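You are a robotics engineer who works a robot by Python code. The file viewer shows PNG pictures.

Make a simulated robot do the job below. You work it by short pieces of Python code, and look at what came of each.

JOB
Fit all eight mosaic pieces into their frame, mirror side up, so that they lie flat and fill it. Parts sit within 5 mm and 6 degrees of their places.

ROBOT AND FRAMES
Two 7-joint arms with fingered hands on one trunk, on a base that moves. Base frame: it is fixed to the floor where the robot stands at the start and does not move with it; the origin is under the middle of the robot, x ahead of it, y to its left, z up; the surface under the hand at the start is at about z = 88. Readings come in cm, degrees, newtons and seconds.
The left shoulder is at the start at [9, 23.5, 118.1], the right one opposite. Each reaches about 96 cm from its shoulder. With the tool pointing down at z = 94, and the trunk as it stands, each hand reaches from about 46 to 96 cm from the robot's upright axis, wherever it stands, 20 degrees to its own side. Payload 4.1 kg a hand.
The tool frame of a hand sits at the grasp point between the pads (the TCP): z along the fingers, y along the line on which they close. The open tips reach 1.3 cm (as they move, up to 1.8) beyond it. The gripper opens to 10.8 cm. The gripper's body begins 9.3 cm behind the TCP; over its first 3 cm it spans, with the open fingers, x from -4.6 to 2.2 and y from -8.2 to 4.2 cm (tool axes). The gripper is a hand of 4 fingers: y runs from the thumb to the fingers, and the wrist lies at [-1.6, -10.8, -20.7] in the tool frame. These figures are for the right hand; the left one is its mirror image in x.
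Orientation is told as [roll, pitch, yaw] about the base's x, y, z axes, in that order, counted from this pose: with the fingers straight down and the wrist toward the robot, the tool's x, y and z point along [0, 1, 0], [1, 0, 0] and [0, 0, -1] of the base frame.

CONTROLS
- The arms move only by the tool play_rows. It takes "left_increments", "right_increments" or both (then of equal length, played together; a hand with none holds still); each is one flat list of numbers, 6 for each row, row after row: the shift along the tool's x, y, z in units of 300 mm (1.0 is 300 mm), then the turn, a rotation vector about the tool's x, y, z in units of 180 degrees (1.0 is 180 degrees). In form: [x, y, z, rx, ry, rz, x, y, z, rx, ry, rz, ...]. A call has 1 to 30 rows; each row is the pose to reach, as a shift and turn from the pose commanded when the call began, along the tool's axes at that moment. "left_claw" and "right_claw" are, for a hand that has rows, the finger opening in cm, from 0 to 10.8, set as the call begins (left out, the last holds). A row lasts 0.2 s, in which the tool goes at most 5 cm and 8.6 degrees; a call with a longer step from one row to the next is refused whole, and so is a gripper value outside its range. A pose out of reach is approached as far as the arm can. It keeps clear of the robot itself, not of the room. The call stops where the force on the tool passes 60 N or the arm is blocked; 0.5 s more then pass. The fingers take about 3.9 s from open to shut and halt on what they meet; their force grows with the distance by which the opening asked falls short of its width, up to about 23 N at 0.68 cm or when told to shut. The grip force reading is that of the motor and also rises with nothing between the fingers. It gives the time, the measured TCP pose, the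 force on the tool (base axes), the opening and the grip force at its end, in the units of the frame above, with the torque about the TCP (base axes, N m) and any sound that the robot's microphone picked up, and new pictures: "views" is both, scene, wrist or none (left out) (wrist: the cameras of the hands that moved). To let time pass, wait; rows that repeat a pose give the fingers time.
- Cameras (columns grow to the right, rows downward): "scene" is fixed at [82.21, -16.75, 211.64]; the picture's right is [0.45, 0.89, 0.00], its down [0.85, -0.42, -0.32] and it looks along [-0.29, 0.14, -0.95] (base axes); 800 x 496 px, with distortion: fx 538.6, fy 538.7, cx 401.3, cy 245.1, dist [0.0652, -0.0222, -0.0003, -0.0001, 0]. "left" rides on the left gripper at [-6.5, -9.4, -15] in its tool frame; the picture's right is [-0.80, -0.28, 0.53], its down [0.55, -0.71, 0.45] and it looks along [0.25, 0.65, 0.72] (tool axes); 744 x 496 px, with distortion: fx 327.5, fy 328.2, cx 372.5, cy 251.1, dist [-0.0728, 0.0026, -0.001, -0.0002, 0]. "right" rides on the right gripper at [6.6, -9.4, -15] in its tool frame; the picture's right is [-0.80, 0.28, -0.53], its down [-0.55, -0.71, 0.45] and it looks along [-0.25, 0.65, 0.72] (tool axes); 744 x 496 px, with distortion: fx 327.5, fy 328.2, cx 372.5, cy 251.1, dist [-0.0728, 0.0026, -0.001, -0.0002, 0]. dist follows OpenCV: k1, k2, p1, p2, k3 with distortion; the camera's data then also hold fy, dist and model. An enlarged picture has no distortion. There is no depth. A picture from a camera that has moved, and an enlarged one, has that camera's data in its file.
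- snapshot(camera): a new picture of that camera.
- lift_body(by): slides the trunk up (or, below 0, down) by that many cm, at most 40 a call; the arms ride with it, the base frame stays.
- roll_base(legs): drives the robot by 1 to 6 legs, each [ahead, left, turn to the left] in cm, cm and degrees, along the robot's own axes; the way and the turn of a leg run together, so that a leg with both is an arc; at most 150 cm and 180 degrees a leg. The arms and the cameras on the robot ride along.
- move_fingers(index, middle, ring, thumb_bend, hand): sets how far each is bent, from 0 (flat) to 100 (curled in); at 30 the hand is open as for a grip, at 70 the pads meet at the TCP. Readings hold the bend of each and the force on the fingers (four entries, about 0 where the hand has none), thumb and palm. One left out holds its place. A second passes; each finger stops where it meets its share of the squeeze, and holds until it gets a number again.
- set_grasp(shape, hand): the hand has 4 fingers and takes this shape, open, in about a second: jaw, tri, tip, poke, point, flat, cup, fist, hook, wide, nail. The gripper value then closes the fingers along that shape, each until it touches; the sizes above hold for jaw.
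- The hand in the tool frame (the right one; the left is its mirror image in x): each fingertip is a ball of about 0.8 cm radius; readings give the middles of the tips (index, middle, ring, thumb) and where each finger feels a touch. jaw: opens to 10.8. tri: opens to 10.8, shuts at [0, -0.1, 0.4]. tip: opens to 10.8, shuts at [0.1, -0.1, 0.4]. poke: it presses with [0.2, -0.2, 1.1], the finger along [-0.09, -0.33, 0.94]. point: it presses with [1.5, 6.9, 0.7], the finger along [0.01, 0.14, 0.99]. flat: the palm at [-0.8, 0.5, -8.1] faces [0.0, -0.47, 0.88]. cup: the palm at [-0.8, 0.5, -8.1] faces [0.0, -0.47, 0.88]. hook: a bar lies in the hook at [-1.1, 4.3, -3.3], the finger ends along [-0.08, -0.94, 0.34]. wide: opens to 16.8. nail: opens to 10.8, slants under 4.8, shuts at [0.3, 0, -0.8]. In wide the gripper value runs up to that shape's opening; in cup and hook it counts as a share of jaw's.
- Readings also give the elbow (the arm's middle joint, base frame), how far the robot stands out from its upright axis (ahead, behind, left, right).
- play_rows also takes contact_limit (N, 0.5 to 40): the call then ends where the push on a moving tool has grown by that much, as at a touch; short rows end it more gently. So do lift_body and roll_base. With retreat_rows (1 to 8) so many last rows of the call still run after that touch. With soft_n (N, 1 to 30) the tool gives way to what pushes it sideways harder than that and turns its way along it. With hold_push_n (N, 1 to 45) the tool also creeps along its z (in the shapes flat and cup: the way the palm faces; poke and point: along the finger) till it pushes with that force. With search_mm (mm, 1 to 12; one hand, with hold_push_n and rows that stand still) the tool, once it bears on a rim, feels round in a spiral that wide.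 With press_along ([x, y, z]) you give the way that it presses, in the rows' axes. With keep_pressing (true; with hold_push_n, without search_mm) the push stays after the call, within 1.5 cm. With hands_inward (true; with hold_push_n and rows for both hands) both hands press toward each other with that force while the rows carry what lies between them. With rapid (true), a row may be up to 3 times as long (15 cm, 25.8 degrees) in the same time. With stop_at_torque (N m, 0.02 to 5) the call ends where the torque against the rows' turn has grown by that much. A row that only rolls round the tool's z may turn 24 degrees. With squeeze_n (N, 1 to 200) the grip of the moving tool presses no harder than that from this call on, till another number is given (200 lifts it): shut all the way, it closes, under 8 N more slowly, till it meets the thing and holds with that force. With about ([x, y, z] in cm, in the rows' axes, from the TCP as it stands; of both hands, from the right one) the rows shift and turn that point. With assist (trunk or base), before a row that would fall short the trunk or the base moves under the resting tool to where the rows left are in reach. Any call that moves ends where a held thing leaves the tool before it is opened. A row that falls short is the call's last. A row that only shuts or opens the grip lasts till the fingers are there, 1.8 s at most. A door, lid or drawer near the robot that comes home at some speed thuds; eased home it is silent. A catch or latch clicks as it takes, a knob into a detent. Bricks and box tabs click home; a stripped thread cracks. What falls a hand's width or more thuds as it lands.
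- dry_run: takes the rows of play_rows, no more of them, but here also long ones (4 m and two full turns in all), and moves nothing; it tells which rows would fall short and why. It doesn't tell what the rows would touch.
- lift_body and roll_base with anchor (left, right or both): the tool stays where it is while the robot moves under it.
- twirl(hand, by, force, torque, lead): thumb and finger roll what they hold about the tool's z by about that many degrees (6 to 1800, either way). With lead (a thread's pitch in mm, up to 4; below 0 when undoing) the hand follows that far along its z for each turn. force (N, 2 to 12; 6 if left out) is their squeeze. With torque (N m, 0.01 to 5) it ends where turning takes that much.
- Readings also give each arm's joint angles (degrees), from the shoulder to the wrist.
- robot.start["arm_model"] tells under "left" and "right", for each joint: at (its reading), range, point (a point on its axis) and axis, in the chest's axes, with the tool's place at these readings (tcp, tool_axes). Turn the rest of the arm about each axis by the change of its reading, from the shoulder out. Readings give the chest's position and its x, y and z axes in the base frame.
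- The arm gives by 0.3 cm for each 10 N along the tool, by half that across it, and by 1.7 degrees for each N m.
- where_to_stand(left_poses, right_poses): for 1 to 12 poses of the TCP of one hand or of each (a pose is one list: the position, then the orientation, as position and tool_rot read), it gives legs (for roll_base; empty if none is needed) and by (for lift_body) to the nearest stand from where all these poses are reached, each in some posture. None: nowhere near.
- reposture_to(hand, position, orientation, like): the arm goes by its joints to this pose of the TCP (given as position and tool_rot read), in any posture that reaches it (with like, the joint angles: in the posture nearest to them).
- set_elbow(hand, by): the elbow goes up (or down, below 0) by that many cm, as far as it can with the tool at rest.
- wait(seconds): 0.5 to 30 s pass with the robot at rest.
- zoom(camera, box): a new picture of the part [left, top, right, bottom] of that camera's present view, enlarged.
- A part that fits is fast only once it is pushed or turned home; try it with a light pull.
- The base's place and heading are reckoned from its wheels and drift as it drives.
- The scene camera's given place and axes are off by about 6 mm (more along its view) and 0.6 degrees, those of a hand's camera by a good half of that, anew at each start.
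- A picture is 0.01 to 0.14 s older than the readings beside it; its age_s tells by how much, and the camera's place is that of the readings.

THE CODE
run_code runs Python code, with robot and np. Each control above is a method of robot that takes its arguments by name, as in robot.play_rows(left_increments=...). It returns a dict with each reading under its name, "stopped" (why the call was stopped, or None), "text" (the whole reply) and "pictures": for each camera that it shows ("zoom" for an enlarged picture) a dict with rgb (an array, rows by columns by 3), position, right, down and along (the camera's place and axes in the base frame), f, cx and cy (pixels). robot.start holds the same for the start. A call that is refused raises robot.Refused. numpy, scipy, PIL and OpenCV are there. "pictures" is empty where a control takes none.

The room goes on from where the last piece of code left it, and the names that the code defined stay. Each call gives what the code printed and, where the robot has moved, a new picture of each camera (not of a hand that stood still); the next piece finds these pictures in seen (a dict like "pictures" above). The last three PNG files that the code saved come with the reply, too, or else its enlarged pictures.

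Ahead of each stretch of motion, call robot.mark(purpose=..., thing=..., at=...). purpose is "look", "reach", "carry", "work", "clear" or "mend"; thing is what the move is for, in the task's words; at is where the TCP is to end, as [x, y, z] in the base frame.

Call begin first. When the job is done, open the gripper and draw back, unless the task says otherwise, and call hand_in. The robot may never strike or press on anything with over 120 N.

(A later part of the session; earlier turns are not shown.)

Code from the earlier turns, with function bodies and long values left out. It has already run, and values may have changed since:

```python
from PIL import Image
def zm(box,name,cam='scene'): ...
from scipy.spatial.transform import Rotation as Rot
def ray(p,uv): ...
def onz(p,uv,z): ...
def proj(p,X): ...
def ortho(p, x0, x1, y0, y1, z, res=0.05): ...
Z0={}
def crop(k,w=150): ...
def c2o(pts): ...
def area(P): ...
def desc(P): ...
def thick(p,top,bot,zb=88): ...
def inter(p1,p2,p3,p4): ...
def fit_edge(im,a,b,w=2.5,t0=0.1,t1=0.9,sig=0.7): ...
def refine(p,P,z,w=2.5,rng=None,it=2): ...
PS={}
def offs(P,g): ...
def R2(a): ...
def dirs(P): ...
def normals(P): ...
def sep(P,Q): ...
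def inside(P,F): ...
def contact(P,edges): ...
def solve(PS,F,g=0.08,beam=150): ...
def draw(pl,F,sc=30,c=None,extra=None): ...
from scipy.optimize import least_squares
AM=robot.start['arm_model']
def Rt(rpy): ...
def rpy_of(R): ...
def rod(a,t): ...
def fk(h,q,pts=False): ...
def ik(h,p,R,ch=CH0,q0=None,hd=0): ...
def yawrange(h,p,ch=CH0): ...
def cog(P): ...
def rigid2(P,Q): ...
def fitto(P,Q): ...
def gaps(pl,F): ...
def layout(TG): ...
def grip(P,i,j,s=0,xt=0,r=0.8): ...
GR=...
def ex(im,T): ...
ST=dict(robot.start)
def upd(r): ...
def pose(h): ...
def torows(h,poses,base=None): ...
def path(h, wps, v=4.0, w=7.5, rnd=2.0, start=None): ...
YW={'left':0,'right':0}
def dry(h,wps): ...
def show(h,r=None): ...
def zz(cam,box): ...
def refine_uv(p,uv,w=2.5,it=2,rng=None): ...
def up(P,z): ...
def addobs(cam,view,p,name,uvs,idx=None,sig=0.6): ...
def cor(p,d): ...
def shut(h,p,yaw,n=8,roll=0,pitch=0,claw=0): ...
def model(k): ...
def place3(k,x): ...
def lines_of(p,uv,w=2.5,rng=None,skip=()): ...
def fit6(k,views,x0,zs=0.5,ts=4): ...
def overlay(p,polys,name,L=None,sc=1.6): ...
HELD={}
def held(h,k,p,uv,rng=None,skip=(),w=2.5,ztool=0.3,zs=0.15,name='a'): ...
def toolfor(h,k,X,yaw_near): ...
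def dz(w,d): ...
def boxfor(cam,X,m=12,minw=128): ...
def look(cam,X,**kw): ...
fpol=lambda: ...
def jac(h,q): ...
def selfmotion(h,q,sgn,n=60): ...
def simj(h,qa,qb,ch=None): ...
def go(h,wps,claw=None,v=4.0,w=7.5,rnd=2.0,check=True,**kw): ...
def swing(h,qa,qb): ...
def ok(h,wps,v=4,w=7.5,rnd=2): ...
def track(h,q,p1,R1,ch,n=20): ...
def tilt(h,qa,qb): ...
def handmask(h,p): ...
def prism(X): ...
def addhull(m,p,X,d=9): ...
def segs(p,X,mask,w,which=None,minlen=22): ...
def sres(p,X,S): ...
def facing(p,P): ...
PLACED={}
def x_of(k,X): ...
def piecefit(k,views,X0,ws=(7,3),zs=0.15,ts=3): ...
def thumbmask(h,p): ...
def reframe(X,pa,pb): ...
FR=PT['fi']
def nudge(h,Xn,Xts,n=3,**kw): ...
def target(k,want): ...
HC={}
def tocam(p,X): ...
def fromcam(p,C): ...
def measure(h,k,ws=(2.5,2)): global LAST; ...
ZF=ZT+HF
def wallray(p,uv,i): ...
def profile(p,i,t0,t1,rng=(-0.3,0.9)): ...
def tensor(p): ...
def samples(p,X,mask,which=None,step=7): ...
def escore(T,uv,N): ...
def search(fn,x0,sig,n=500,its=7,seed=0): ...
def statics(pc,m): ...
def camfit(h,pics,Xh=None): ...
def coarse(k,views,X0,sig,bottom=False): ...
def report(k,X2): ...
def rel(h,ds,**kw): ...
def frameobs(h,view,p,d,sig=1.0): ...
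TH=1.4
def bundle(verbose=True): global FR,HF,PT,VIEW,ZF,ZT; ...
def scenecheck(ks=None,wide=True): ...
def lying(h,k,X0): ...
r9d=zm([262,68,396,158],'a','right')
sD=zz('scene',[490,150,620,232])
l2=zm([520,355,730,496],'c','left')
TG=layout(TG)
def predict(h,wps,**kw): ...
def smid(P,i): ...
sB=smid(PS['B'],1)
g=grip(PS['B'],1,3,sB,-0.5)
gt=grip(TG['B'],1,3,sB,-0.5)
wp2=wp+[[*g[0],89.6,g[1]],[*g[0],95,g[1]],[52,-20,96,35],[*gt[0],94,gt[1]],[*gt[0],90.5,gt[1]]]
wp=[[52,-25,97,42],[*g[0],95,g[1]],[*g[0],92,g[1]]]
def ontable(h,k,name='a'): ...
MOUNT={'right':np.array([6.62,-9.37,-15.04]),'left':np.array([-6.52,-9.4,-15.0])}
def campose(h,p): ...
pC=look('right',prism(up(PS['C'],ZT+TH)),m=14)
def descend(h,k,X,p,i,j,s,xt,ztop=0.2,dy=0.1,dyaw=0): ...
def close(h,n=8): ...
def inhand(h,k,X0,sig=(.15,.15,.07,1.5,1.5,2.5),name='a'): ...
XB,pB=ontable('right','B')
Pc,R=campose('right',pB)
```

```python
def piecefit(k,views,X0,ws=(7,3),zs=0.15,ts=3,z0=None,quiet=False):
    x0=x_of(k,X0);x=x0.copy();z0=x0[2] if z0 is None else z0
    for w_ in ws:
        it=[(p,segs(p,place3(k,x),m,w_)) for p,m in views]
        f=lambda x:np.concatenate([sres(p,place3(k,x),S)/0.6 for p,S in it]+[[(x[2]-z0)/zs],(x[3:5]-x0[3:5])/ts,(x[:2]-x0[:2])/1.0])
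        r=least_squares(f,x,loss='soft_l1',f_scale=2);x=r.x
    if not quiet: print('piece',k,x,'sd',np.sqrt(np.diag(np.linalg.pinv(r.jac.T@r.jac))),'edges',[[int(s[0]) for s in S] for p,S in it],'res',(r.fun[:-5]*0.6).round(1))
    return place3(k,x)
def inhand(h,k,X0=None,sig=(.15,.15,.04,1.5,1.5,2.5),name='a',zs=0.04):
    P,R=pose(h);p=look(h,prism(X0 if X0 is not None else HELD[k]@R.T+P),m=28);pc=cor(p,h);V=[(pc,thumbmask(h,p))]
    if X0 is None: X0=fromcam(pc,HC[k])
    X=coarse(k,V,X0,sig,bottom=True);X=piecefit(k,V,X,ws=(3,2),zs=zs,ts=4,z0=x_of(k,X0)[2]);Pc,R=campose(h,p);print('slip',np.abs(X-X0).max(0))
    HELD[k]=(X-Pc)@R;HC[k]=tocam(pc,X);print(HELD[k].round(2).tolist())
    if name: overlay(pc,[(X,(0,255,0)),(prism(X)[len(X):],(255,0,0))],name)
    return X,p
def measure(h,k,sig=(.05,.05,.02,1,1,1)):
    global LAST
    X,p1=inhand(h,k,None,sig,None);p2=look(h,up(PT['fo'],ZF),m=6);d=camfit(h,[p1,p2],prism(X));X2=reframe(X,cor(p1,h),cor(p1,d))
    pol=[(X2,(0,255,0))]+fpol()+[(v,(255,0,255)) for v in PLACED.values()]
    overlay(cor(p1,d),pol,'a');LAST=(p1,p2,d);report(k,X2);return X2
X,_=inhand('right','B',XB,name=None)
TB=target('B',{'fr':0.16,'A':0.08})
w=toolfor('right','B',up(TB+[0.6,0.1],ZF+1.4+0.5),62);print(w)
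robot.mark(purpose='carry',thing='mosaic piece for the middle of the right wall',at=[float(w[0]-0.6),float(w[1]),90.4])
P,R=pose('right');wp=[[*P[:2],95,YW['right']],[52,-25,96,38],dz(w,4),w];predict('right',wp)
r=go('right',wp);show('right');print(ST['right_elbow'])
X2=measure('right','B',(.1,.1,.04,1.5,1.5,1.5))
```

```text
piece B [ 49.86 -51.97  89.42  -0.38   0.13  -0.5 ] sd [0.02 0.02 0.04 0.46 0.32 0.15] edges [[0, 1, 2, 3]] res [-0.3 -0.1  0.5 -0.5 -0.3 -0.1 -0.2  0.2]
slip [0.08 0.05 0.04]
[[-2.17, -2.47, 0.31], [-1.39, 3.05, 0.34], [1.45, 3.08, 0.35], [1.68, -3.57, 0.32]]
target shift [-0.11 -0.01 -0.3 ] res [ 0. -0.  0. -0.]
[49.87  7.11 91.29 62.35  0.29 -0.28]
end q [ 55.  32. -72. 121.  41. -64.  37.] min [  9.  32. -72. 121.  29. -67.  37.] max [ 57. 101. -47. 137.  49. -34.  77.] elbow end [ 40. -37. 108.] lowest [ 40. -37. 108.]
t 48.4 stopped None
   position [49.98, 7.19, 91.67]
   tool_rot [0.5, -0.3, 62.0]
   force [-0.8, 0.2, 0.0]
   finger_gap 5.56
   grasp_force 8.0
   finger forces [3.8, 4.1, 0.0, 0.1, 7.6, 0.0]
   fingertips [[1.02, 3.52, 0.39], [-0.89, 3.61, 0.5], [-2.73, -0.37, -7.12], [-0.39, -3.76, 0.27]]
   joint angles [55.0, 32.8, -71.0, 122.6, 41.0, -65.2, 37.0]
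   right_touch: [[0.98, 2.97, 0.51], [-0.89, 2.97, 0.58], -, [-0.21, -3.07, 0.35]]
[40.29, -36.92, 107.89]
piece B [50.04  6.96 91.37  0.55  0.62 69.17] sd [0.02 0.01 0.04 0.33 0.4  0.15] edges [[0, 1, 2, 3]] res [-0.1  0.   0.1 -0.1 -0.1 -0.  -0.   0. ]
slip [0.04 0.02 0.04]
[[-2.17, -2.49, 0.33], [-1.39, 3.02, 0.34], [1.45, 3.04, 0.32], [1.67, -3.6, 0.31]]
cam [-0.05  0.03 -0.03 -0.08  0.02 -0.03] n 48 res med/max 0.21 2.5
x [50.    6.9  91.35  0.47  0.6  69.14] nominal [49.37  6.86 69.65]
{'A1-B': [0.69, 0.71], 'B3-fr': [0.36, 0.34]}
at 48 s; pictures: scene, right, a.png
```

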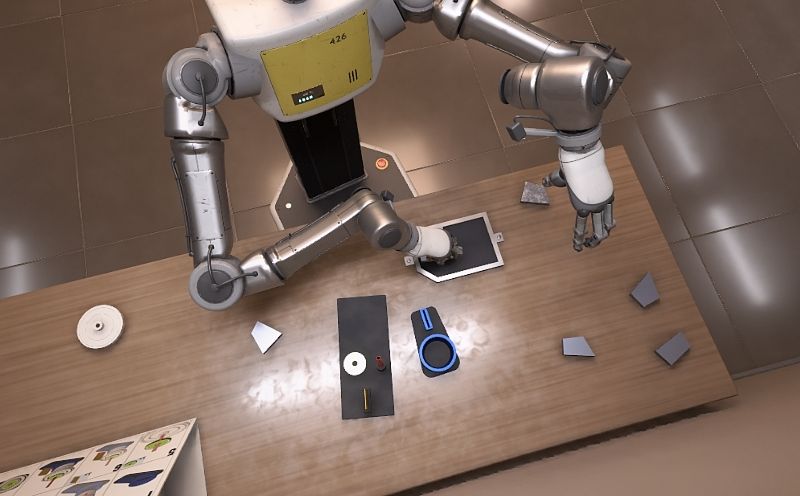

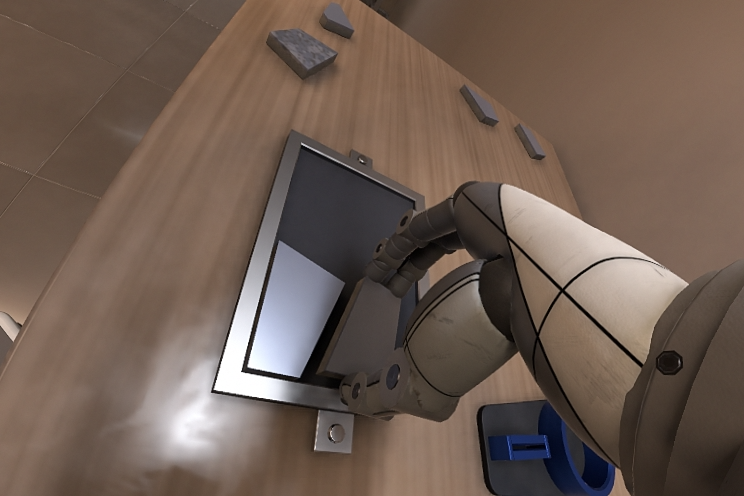

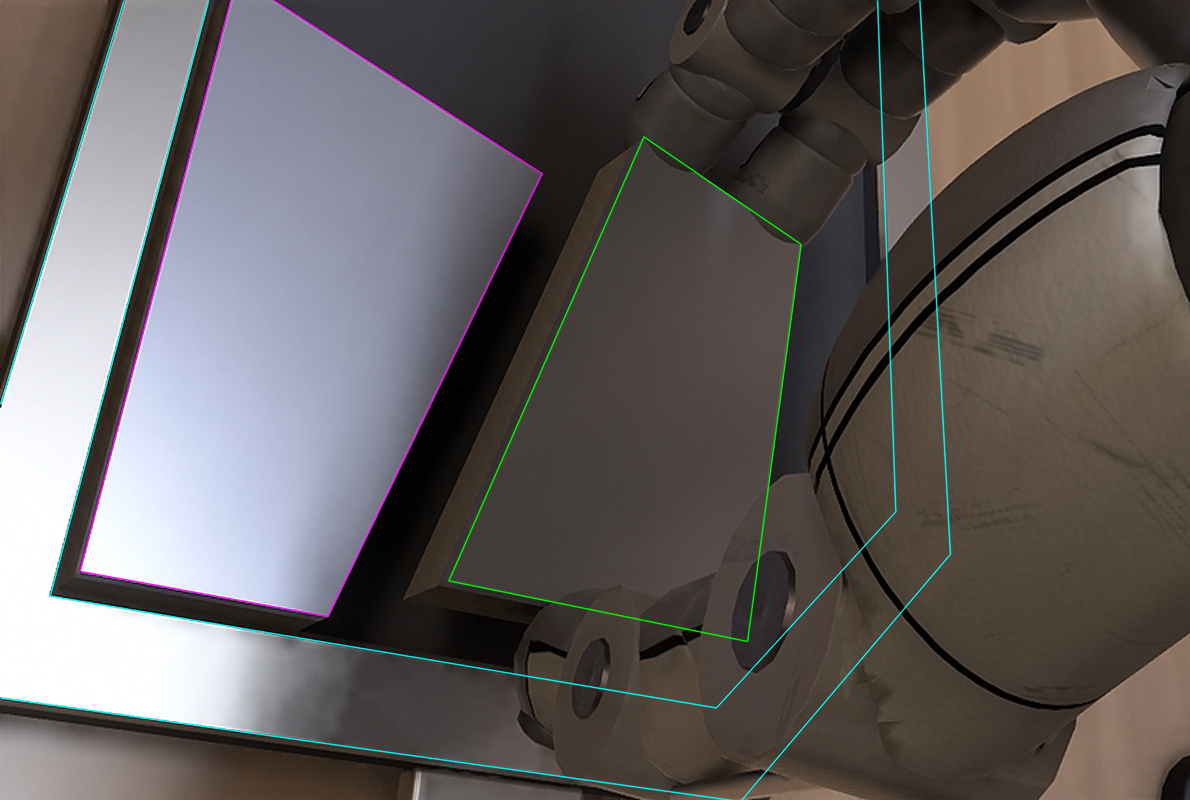

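```python
r=nudge('right',X2,[up(TB+[0.2,0.1],ZF+1.4),up(TB+[0.08,0.04],ZF+1.08),up(TB,ZF+1.08)],[3,1,1],contact_limit=5);show('right')
X2=measure('right','B')
```

```text
t 49.7 stopped None
   position [49.21, 6.98, 90.44]
   tool_rot [-0.6, -0.3, 62.5]
   force [1.2, 0.9, 0.1]
   finger_gap 5.57
   grasp_force 7.5
   finger forces [4.5, 4.7, 0.0, 0.0, 7.5, 0.0]
   fingertips [[0.98, 3.59, 0.54], [-0.89, 3.61, 0.5], [-2.73, -0.37, -7.12], [-0.37, -3.53, 0.29]]
   joint angles [53.5, 32.5, -72.4, 123.2, 38.1, -65.4, 37.0]
   right_touch: [[1.0, 3.12, 0.48], [-0.85, 3.08, 0.5], -, [-0.18, -3.14, 0.31]]
piece B [49.21  6.81 90.12 -0.03 -0.22 69.55] sd [0.03 0.03 0.04 1.15 0.53 0.42] edges [[0, 2, 3]] res [-0.   0.   0.  -0.  -0.1  0.1]
slip [0.02 0.03 0.01]
[[-2.14, -2.45, 0.33], [-1.36, 3.06, 0.35], [1.48, 3.09, 0.33], [1.71, -3.56, 0.3]]
cam [ 0.01 -0.05 -0.07 -0.14  0.03  0.01] n 40 res med/max 0.13 2.0
x [49.19  6.77 90.19 -0.14 -0.22 69.46] nominal [49.37  6.86 69.65]
{'A1-B': [0.07, 0.05], 'B3-fr': [0.06, 0.06]}
at 50 s; pictures: scene, right, a.png
```

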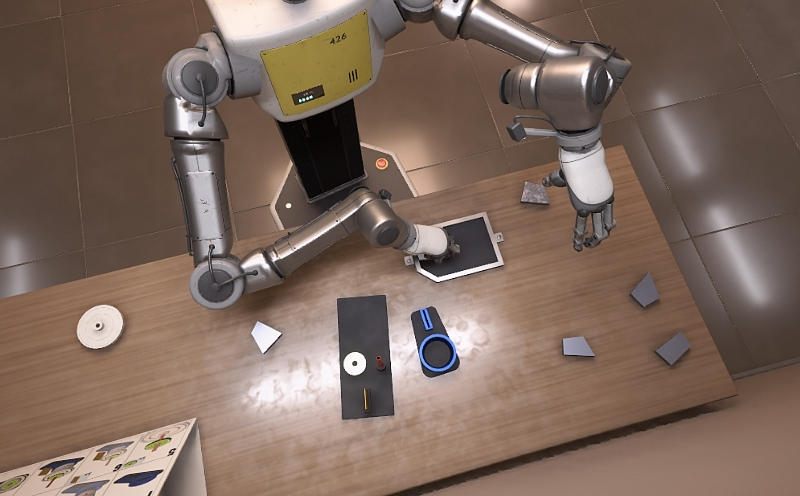

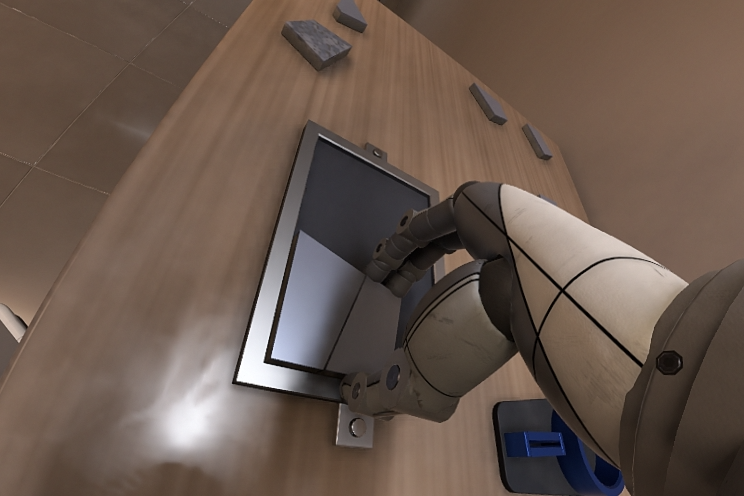

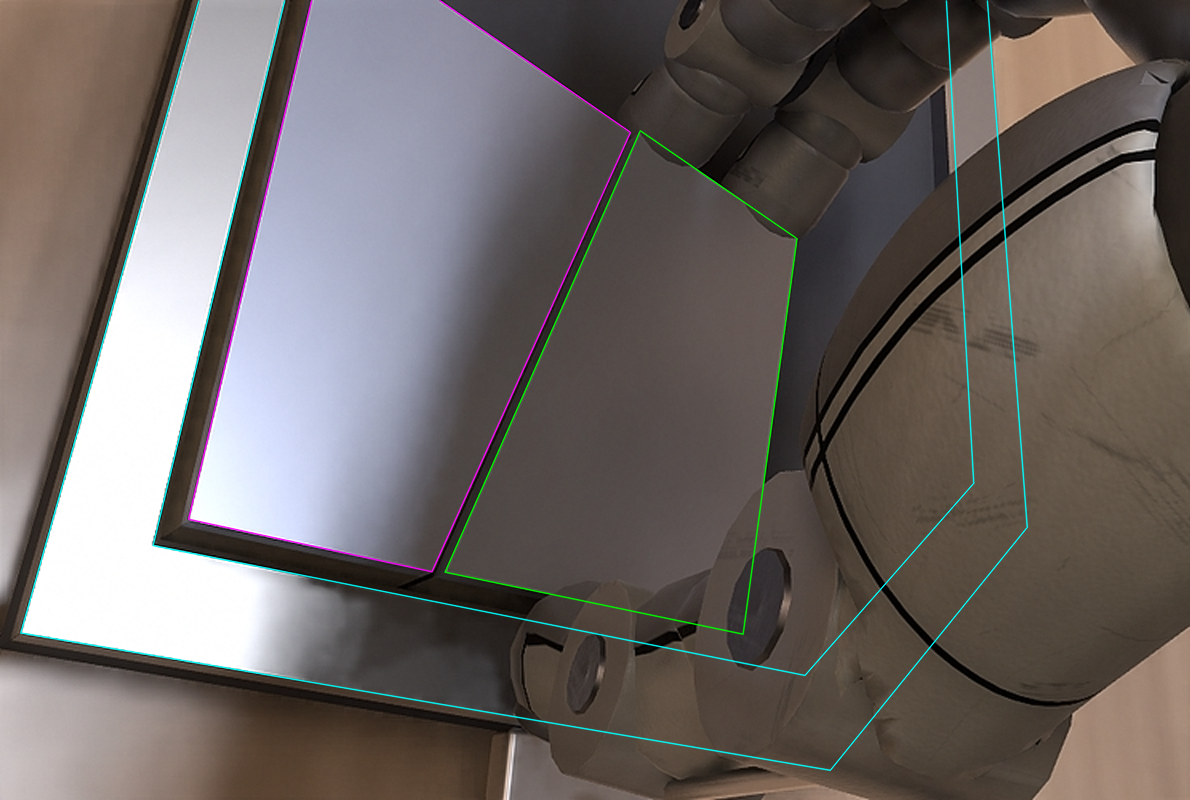

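```python
def release(h,claw): return upd(robot.play_rows(**{h+'_increments':[0.0]*6,h+'_claw':float(claw)}))
P,R=pose('right');robot.mark(purpose='clear',thing='mosaic piece at the middle of the right wall',at=[float(v) for v in P+[0,0,5]])
r=release('right',7.6);show('right')
XB=lying('right','B',X2)
```

```text
t 51.3 stopped None
   position [49.19, 6.95, 90.32]
   tool_rot [-0.6, -0.3, 62.5]
   force [0.8, -0.3, -0.2]
   finger_gap 7.59
   grasp_force 0.1
   finger forces [0.0, 0.0, 0.1, 0.1, 0.0, 0.0]
   fingertips [[0.99, 4.58, 0.41], [-0.99, 4.52, 0.38], [-2.67, -0.84, -6.02], [-0.52, -4.65, 0.32]]
   joint angles [53.5, 32.4, -72.4, 123.1, 38.0, -65.4, 37.0]
cam [ 0.    0.02 -0.14 -0.14  0.04 -0.  ] n 40 res med/max 0.14 1.9
piece B [49.16  6.78 90.01 -0.1   0.07 69.43] sd [0.04 0.02 0.07 0.36 0.5  0.17] edges [[0, 1, 2, 3]] res [ 0.  -0.1  0.2 -0.1 -0.  -0.  -0.1  0.2]
x [49.16  6.78 90.01 -0.1   0.07 69.43] nominal [49.37  6.86 69.65]
{'A1-B': [0.04, 0.02], 'B3-fr': [0.07, 0.07]}
at 51 s; pictures: scene, right, c.png
```

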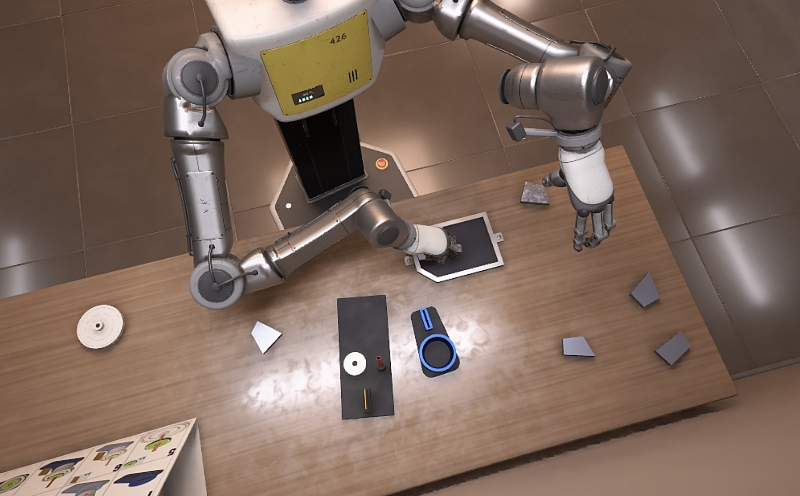

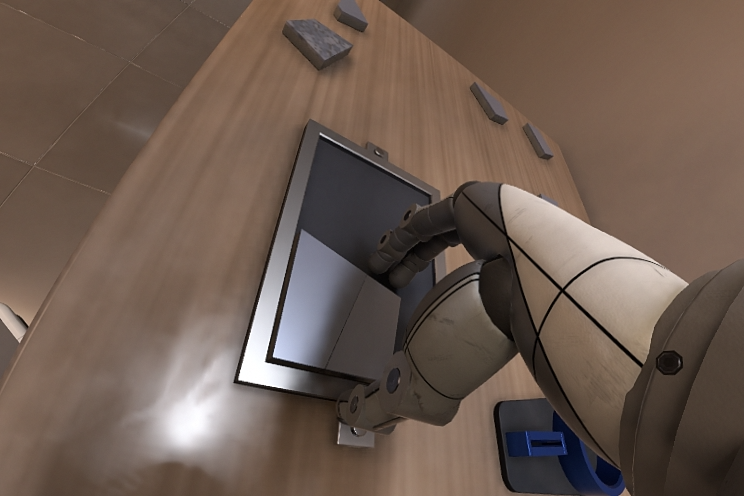

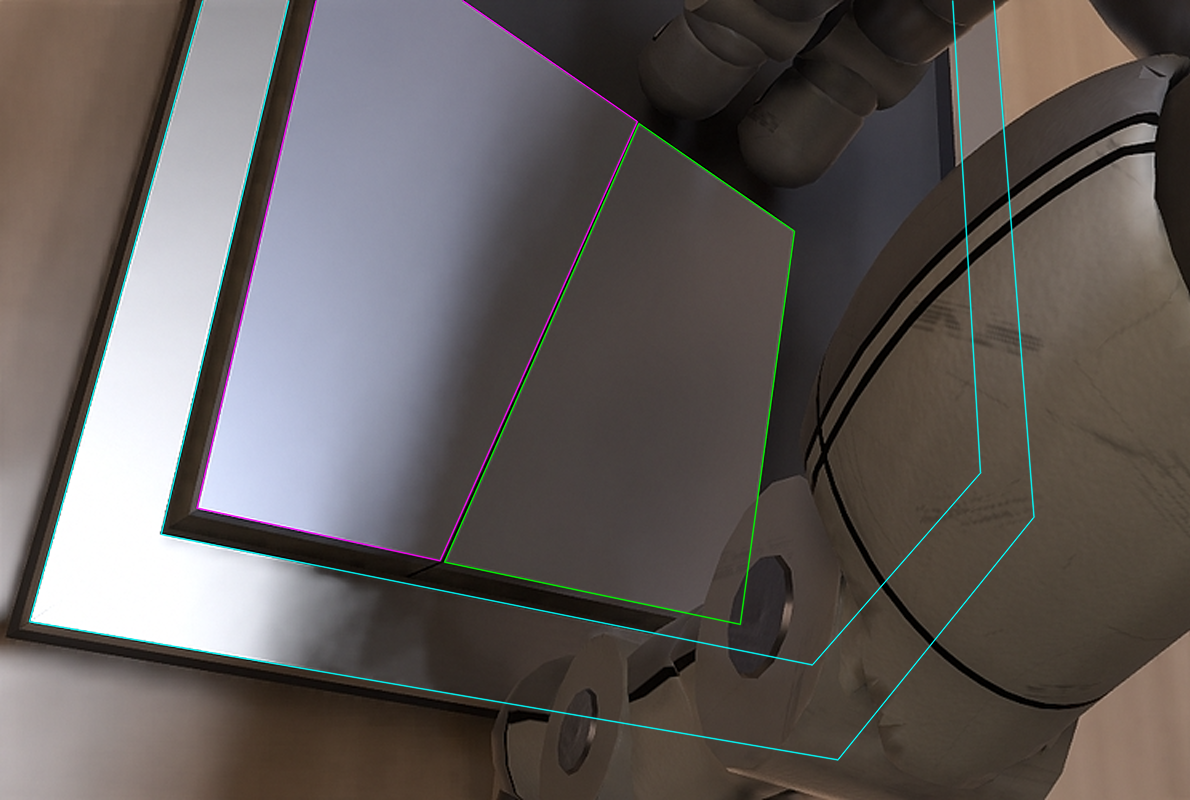

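```python
PLACED['B']=up(XB[:,:2],ZF+0.9);bundle(False);TG=layout(TG)
GR.update({'E':('left',4,1,-0.0),'C':('right',1,3,0.7),'G':('left',1,3,-1.1),'D':('left',0,2,-0.3),'H':('left',1,3,0),'F':('left',0,2,-0.3)});GR.pop('A',0);GR.pop('B',0)
Image.fromarray(draw(TG,FR,45,extra=ex)).save('a.png')
gE=grip(PS['E'],4,1,0,0.35);gC=grip(PS['C'],1,3,0.7,-0.4);gEt=grip(TG['E'],4,1,0,0.35);print(gE,gC,gEt)
def intool(P,g): y=np.array([np.cos(np.radians(g[1])),np.sin(np.radians(g[1]))]);return ((P-g[0])@np.array([[-y[1],y[0]],y]).T).round(2).tolist()
for k,(h,i,j,s) in GR.items(): g_=grip(PS[k],i,j,s,0.35 if h=='left' else -0.35);print(k,round(g_[2],2),intool(PS[k],g_))
wl=[[*gE[0],98,gE[1]],[*gE[0],92,gE[1]]];predict('left',wl)
wl2=wl+[[*gE[0],89.6,gE[1]],[*gE[0],95,gE[1]],[57,28,96,-10],[*gEt[0],95,gEt[1]],[*gEt[0],90.4,gEt[1]]];predict('left',wl2);print(ok('left',wl2))
P,R=pose('right');wr=[[*P[:2],95,62],[*gC[0],95,gC[1]],[*gC[0],92,gC[1]]];predict('right',wr);print(ok('right',wr))
```

```text
table 87.963 0.04 frame h 1.1 cost 24.4
gaps [0.124, 0.184] rms 0.004
(array([51.94, 48.97]), np.float64(-79.32531618994113), np.float64(5.279276755402451), [array([53.51, 45.76]), array([51.64, 45.41]), array([51.64, 52.41])]) (array([ 49.28, -35.16]), np.float64(22.61369763596944), np.float64(5.901174185598315), [array([ 52.38, -32.84]), array([ 53.11, -34.6 ]), array([ 45.97, -36.97])]) (array([52.58,  5.75]), np.float64(62.21202164383546), np.float64(5.279276755402526), [array([53.35,  9.24]), array([55.03,  8.35]), array([50.67,  2.87])])
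C 5.92 [[-2.21, -2.32], [-3.74, 2.96], [2.21, 2.96], [0.62, -3.23]]
D 4.96 [[-2.98, 2.48], [4.07, 2.48], [2.47, -2.1], [-2.05, -2.88]]
E 5.28 [[1.98, 2.64], [1.15, -2.84], [-0.22, -2.45], [-2.35, 1.42], [-1.99, 2.64]]
F 4.0 [[-2.68, 2.0], [4.17, 2.0], [1.81, -2.24], [-2.68, -1.48]]
G 4.82 [[-2.23, -1.54], [-1.56, 2.41], [2.84, 2.41], [4.63, -3.73]]
H 3.86 [[-3.54, -2.25], [-3.3, 1.93], [3.13, 1.93], [4.04, -1.62]]
end q [ 15.  57.   5.  96.  94. -97. -64.] min [  15.   52.  -22.   96.   63. -113.  -64.] max [ 66.  61.   8. 122.  98. -92.  54.] elbow end [ 18.  56. 106.] lowest [ 18.  56. 106.]
end q [  30.   -2.  -44.  102.  -21. -135.   96.] min [  12.   -3.  -44.   95.  -21. -139.  -64.] max [ 66.  61.   8. 130.  98. -83.  96.] elbow end [28. 18. 93.] lowest [28. 18. 93.]
(17, '(row 16: the arm would meet the other arm; short by 3.9 cm and 12.0 de')
end q [ 20.  88. -50. 134.  37. -40.  50.] min [ 20.  33. -71. 124.  37. -69.  37.] max [ 56.  89. -50. 141.  43. -40.  50.] elbow end [ 15. -62. 123.] lowest [ 40. -37. 108.]
(14, 'OK')
at 51 s; pictures: scene, a.png
```

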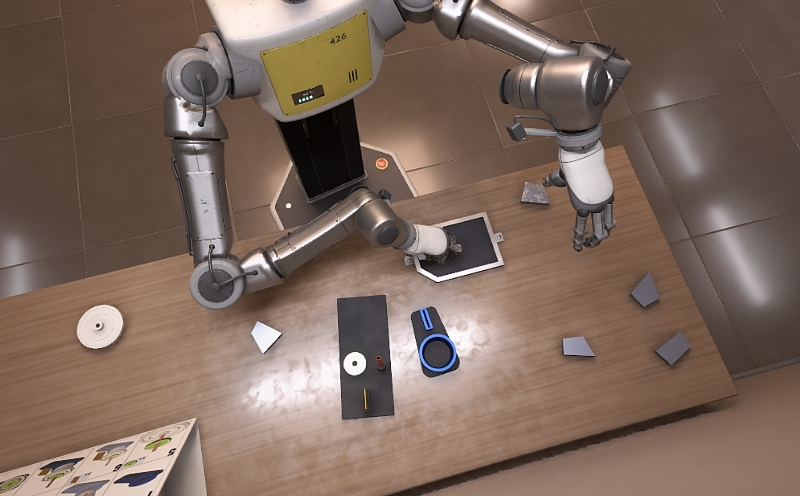

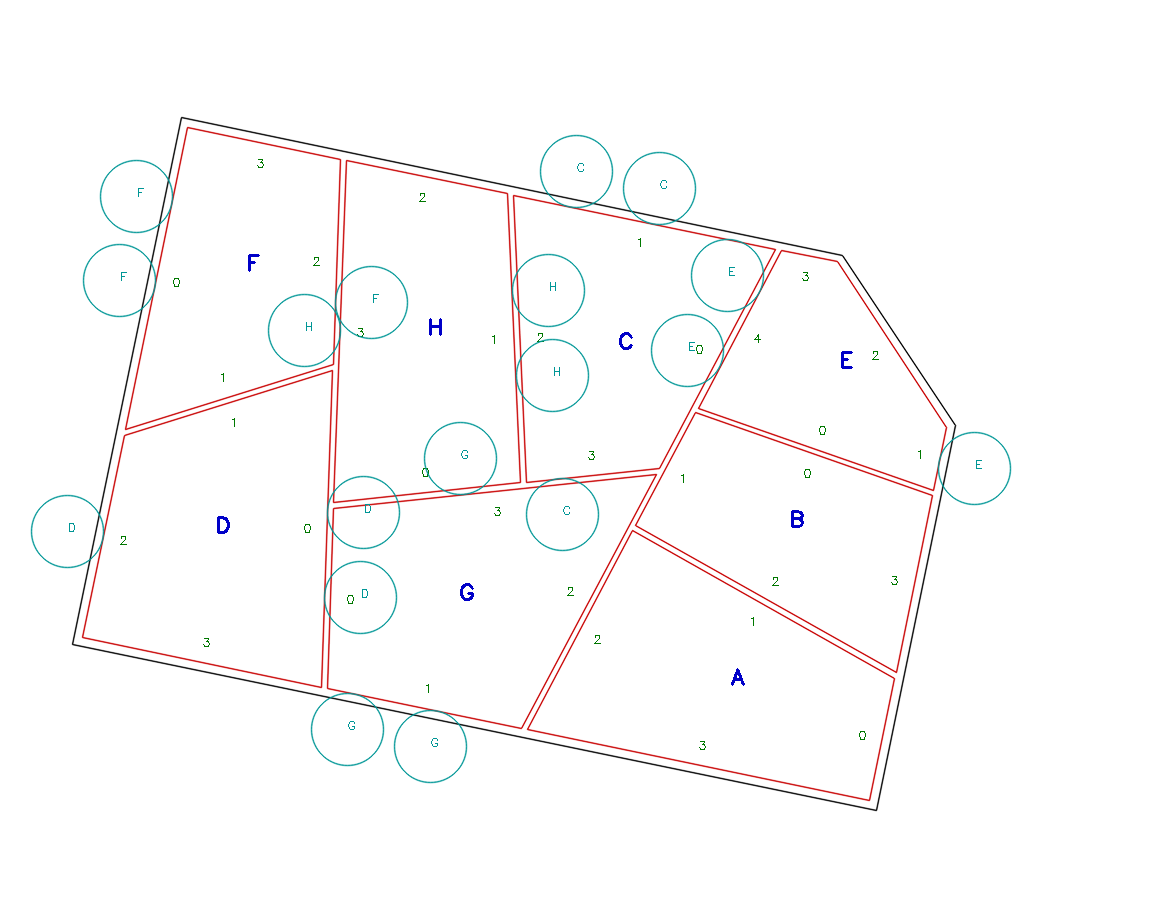

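```python
def track(h,q,p1,R1,ch,n=20):
    q=np.array(q,float);m=AM[h];lo=m['range'][:,0];hi=m['range'][:,1]
    p0,R0_=fk(h,q);rv=Rot.from_matrix(R1@R0_.T).as_rotvec();p1=np.array(p1)-ch
    for t in np.linspace(0,1,n)[1:]:
        for _ in range(2):
            a,b=fk(h,q);J=jac(h,q);e=np.r_[p0+(p1-p0)*t-a,30*Rot.from_matrix(Rot.from_rotvec(rv*t).as_matrix()@R0_@b.T).as_rotvec()]
            for _2 in range(3):
                dq=J.T@np.linalg.solve(J@J.T+1e-4*np.eye(6),e);bad=((q+dq<lo)&(dq<0))|((q+dq>hi)&(dq>0))
                if not bad.any():break
                J=J.copy();J[:,bad]=0
            q=q+dq
    return q
predict('left',wl2)
ch=np.array(ST['chest position'])
gF=grip(PS['F'],0,2,-0.3,0.35);gFt=grip(TG['F'],0,2,-0.3,0.35)
for g_ in(gEt,gFt):
    q,e=ik('left',[*g_[0],90.4],Rt([0,0,g_[1]]),ch,q0=[70,20,-90,100,0,-100,110]);print(q,e);selfmotion('left',q,1,30);selfmotion('left',q,-1,25)
```

```text
end q [  77.   28.  -91.  118.   65. -113.  168.] min [  12.   26.  -91.   95.    7. -114.  -64.] max [ 80.  61.   8. 133.  98. -83. 168.] elbow end [ 46.  30. 119.] lowest [27. 38. 94.]
[  84.54   28.23  -99.1   118.14   69.8  -103.93  172.  ] 0.013503635432721595
[  87.   28. -102.  118.   71. -101.  173.] [ 47.3  28.  117.7]
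[ 100.   24. -114.  118.   78.  -86.  177.] [ 47.1  23.5 125. ]
[ 112.   18. -126.  118.   84.  -70.  179.] [ 45.2  17.2 131. ]
[ 122.    8. -137.  118.   91.  -54.  180.] [ 41.7   9.9 134.8]
[ 131.   -3. -145.  117.  100.  -38.  177.] [ 37.    2.3 135.9]
[ 137.  -14. -151.  116.  114.  -25.  170.] [ 32.1  -3.8 134.6]
[  82.   28.  -97.  118.   68. -107.  171.] [ 46.9  29.3 114.6]
[  69.   27.  -84.  117.   59. -120.  164.] [ 44.9  31.  106.7]
[  58.   24.  -74.  116.   47. -131.  154.] [41.9 30.7 99.5]
[  49.   18.  -65.  113.   32. -137.  142.] [38.5 28.8 93.8]
[  42.   12.  -58.  110.   15. -140.  127.] [35.1 26.1 89.8]
[  77.76   44.35  -95.45  119.4    69.13 -105.34  172.  ] 0.014899744385393772
[  80.   44.  -98.  119.   70. -103.  173.] [ 44.1  39.3 116.9]
[  93.   41. -113.  120.   76.  -89.  177.] [ 45.3  35.6 123.6]
[ 105.   35. -128.  119.   82.  -75.  179.] [ 45.5  30.  129.5]
[ 114.   26. -140.  119.   88.  -59.  180.] [ 44.7  22.7 133.9]
[ 122.   14. -151.  119.   96.  -43.  180.] [ 42.7  14.4 136. ]
[ 127.    2. -160.  118.  107.  -29.  175.] [ 39.8   6.4 135.5]
[  75.   44.  -92.  119.   68. -108.  171.] [ 43.4  40.3 114. ]
[  63.   42.  -78.  118.   60. -120.  165.] [ 41.2  41.2 106.8]
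[  52.   37.  -65.  117.   48. -130.  156.] [38.6 40.2 99.9]
[  43.   31.  -55.  114.   34. -137.  144.] [35.9 37.7 94.2]
[  37.   24.  -48.  111.   18. -140.  130.] [33.4 34.3 90.1]
at 51 s; pictures: none, as the robot has not moved
```

```python
def both(wl,wr,**kw):
    a=path('left',wl,**kw);b=path('right',wr,**kw);n=max(len(a),len(b));return a+[a[-1]]*(n-len(a)),b+[b[-1]]*(n-len(b))
def ok2(wl,wr):
    a,b=both(wl,wr);ix=np.unique(np.linspace(0,len(a)-1,31).round().astype(int))[1:]
    t=robot.dry_run(left_increments=torows('left',[a[i] for i in ix]),right_increments=torows('right',[b[i] for i in ix]))['text'].split('\n')[0];return len(a),t[:200]
for extra in(0,6,12,20):
    print(extra,ok2(wl2+[[*gEt[0],90.4,gEt[1]+extra+0.01]],wr))
print(ok2(wl2+[[*gEt[0],96,62],[62,22,97,20],[*gF[0],96,gF[1]],[*gF[0],89.6,gF[1]],[*gF[0],96,gF[1]],[*gFt[0],95,gFt[1]],[*gFt[0],90.4,gFt[1]+5]],wr))
```

```text
0 (34, 'every row is in reach')
6 (34, 'every row is in reach')
12 (35, 'left hand would fall short: row 29, 30 (row 29: joint 6, 7 at its end (1 is at the shoulder); short by 0.3 cm and 3.0 degrees; the last pose is in reach with the trunk moved by -15.0 cm; with assist t')
20 (36, 'left hand would fall short: row 28, 29, 30 (row 28: joint 6, 7 at its end (1 is at the shoulder); short by 0.3 cm and 5.0 degrees; the last pose is in reach with the trunk moved by -15.0 cm; with assi')
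(63, 'every row is in reach')
at 51 s; pictures: scene
```

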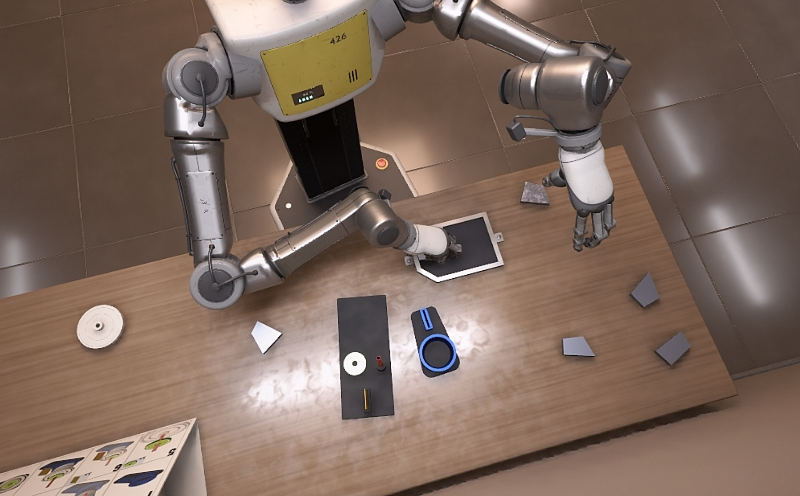

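```python
def go2(wl,wr,lc=None,rc=None):
    n,t=ok2(wl,wr)
    if 'every row' not in t or n>30: raise RuntimeError((n,t))
    a,b=both(wl,wr);kw={}
    if lc is not None:kw['left_claw']=lc
    if rc is not None:kw['right_claw']=rc
    r=upd(robot.play_rows(left_increments=torows('left',a),right_increments=torows('right',b),**kw));YW['left']=wl[-1][3];YW['right']=wr[-1][3]
    if r['stopped'] or 'out of reach' in r['text']: print('STOPPED',r['text'])
    return r
robot.mark(purpose='reach',thing='mosaic piece for the cut corner',at=[float(gE[0][0]),float(gE[0][1]),89.6])
r=upd(robot.set_grasp(shape='tri',hand='left'))
r=go2(wl,wr,7.2,7.8);show('left');show('right');print(ST['left_elbow'])
s10=scenecheck(['B'])
XE,pE=ontable('left','E');Pc,R=campose('left',pE);print(Pc,pose('left')[0]);print((XE-Pc)@R)
```

```text
t 55.5 stopped None
   position [51.81, 48.86, 91.99]
   tool_rot [-0.3, 0.2, -79.6]
   force [0.2, 0.0, 0.5]
   finger_gap 7.31
   grasp_force 0.1
   finger forces [0.0, 0.1, 0.0, 0.0, 0.0, 0.0]
   fingertips [[-0.96, 4.31, 0.49], [0.92, 4.41, 0.43], [2.72, -0.69, -5.92], [0.55, -4.42, 0.32]]
   joint angles [14.4, 66.3, -4.3, 96.3, 102.0, -86.8, -64.8]
t 55.5 stopped None
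   position [49.36, -35.07, 92.06]
   tool_rot [-0.3, 0.2, 22.6]
   force [-0.1, 0.8, 0.6]
   finger_gap 7.69
   grasp_force 0.1
   finger forces [0.0, 0.1, 0.1, 0.0, 0.1, 0.0]
   fingertips [[0.93, 4.64, 0.37], [-0.93, 4.63, 0.43], [-2.67, -0.84, -6.02], [-0.5, -4.74, 0.34]]
   joint angles [20.5, 88.8, -50.6, 134.5, 36.6, -40.3, 51.1]
[16.73, 58.17, 110.77]
piece B [49.13  6.78 89.96  0.03  0.02 69.48] sd [0.02 0.01 0.   0.02 0.02 0.29] edges [[0, 1, 3]] res [-0.1 -0.   0.2  0.1  0.1  0.2]
x [49.13  6.78 89.96  0.03  0.02 69.48] nominal [49.32  6.84 69.64]
{'A1-B': [0.04, 0.02], 'B3-fr': [0.09, 0.09]}
piece E [52.06 48.77 89.34  0.11 -0.25  0.06] sd [0.02 0.02 0.04 0.18 0.18 0.18] edges [[0, 1, 2, 3, 4]] res [-0.4  0.2 -0.   0.   0.3 -0.1 -0.3 -0.   0.1  0.1]
seen - model [ 0.04  0.24 -0.02]
[51.8  48.72 91.97] [51.81 48.86 91.99]
[[ 2.26  2.18  2.61]
 [ 1.41 -3.29  2.63]
 [ 0.04 -2.89  2.64]
 [-2.07  0.99  2.65]
 [-1.7   2.21  2.65]]
at 56 s; pictures: scene, right, left, c.png, a.png
```

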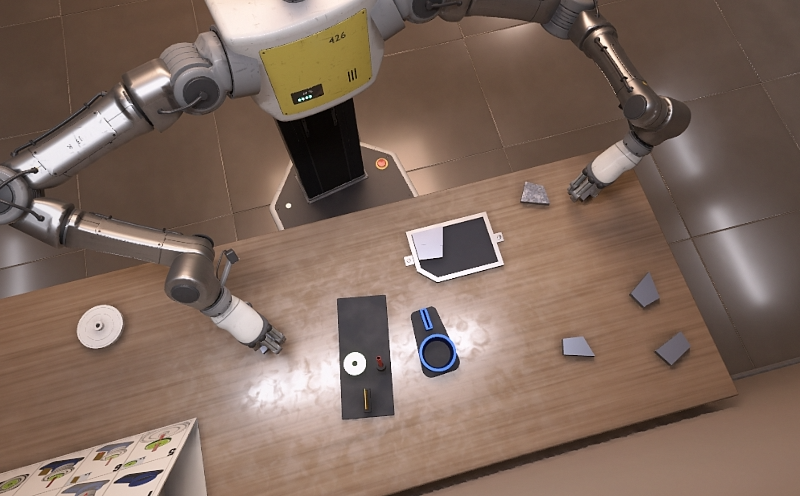

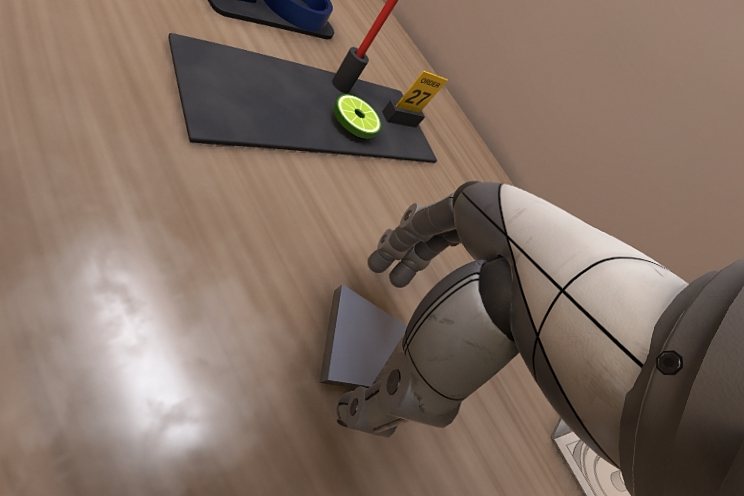

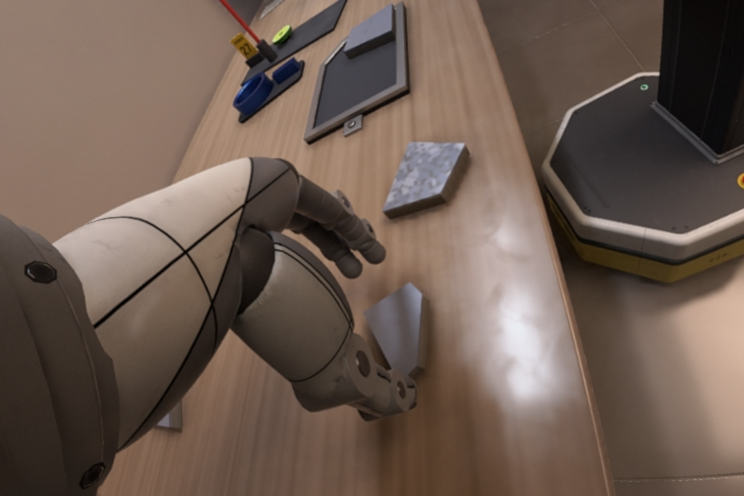

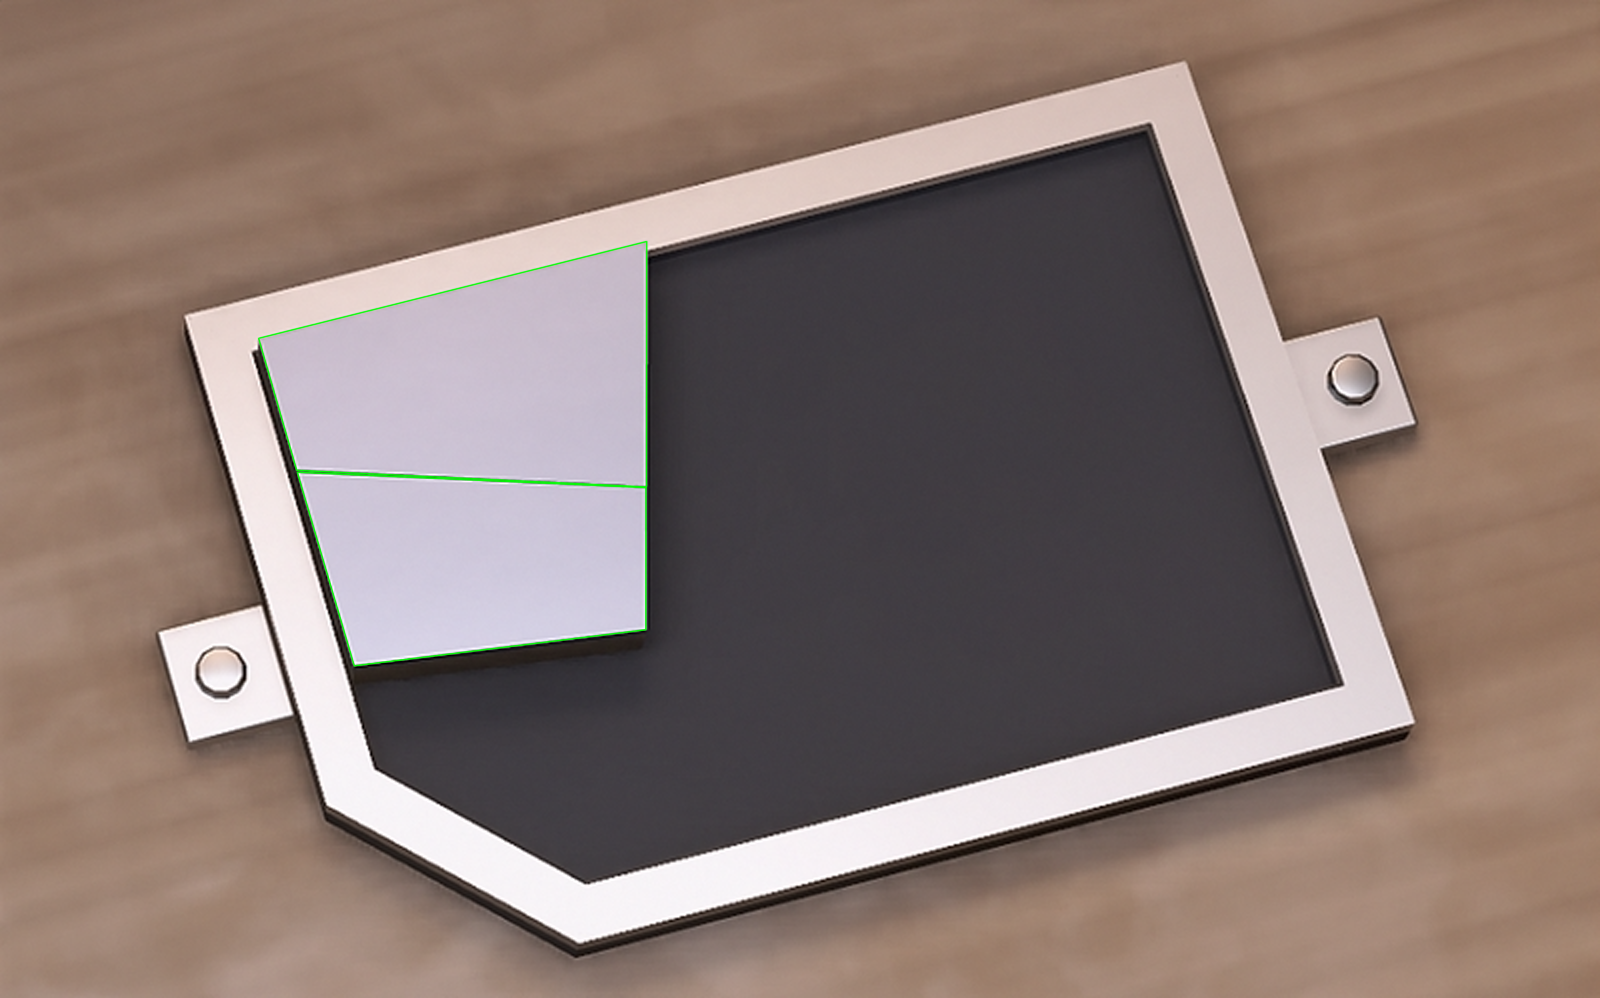

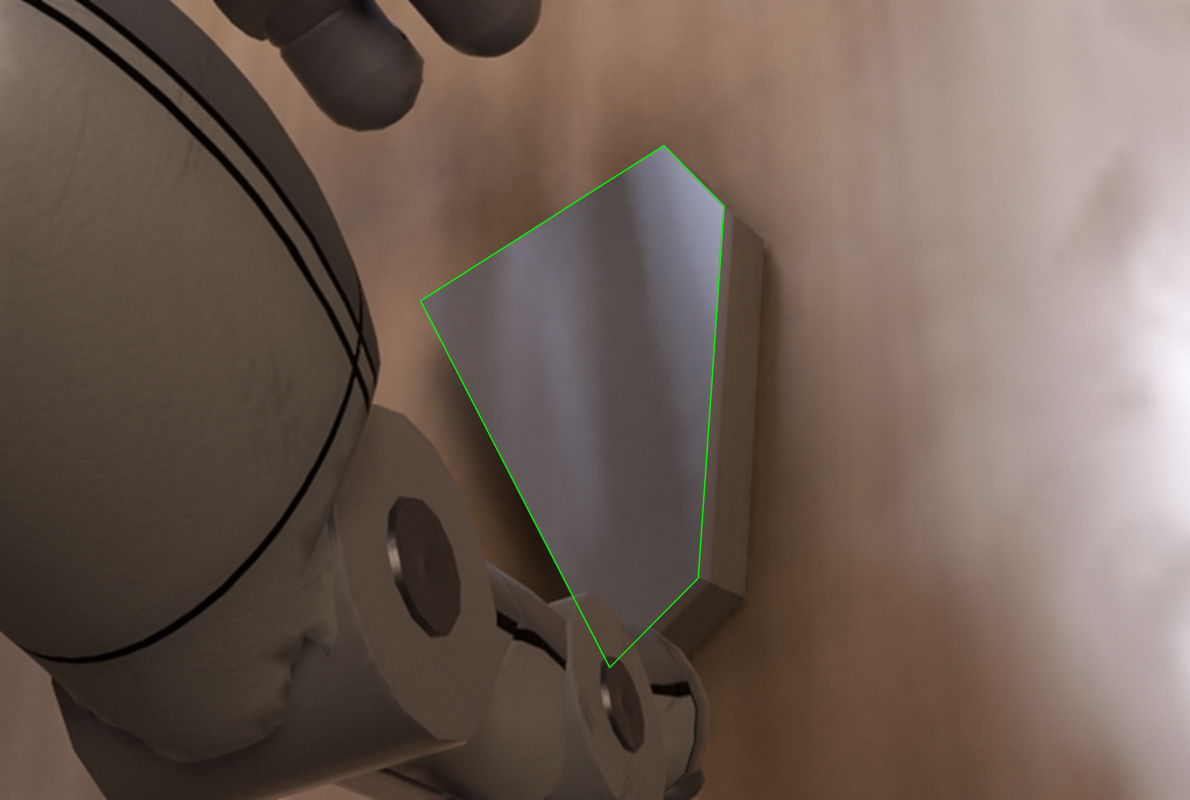

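```python
addobs('left','l3',pE,'E',proj(cor(pE,'left'),XE))
pD=look('left',prism(up(PS['D'],ZT+TH)),m=14);pc=cor(pD,'left');V=[(pc,np.zeros(pD['rgb'].shape[:2],np.uint8))]
XD=piecefit('D',V,coarse('D',V,up(PS['D'],ZT+TH),[.15,.2,.1,.1,.1,.4],True),ws=(2.5,2),zs=0.15,ts=0.2);addobs('left','l3',pD,'D',proj(pc,XD))
pv=look('left',up(PT['fo'],ZF),m=6);d=camfit('left',[pv]);frameobs('left','l3',pv,d);overlay(cor(pv,d),fpol(),'c')
bundle();TG=layout(TG)
def tipcheck(h,name):
    P,R=pose(h);T=np.array(ST[h+'_fingertips'])[[0,1,3]];p=look(h,T@R.T+P,m=22);pc=cor(p,h);Pc,R=campose(h,p);pol=[]
    for t in T:
        c=R@t+Pc;v=c-pc['position'];v/=np.linalg.norm(v);a=np.cross(v,[0,0,1]);a/=np.linalg.norm(a);b=np.cross(v,a);an=np.linspace(0,6.283,40)
        pol.append((c+0.8*(np.cos(an)[:,None]*a+np.sin(an)[:,None]*b),(0,255,0)))
    overlay(pc,pol,name)
tipcheck('left','a');tipcheck('right','b')
```

```text
piece D [47.44 37.42 89.34  0.3  -0.29  0.3 ] sd [0.01 0.04 0.04 0.13 0.14 0.14] edges [[0, 1, 2, 3]] res [-0.2  0.1 -0.1 -0.   0.2 -0.2  0.  -0.1]
cam [-0.07 -0.12  0.1   0.23  0.09 -0.05] n 40 res med/max 0.14 1.7
scene [-0.02  0.04 -0.3   0.03 -0.09  0.39] [0.22 0.27 0.11 0.12 0.09 0.05]
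left [-0.26  0.25 -0.07  0.01  0.06  0.18] [0.1  0.08 0.09 0.09 0.11 0.08]
right [-0.22 -0.57 -0.54 -0.04  0.07 -0.19] [0.05 0.06 0.06 0.06 0.06 0.06]
table 87.962 0.04 frame h 1.1 cost 26.9
gaps [0.121, 0.187] rms 0.003
at 56 s; pictures: c.png, a.png, b.png
```

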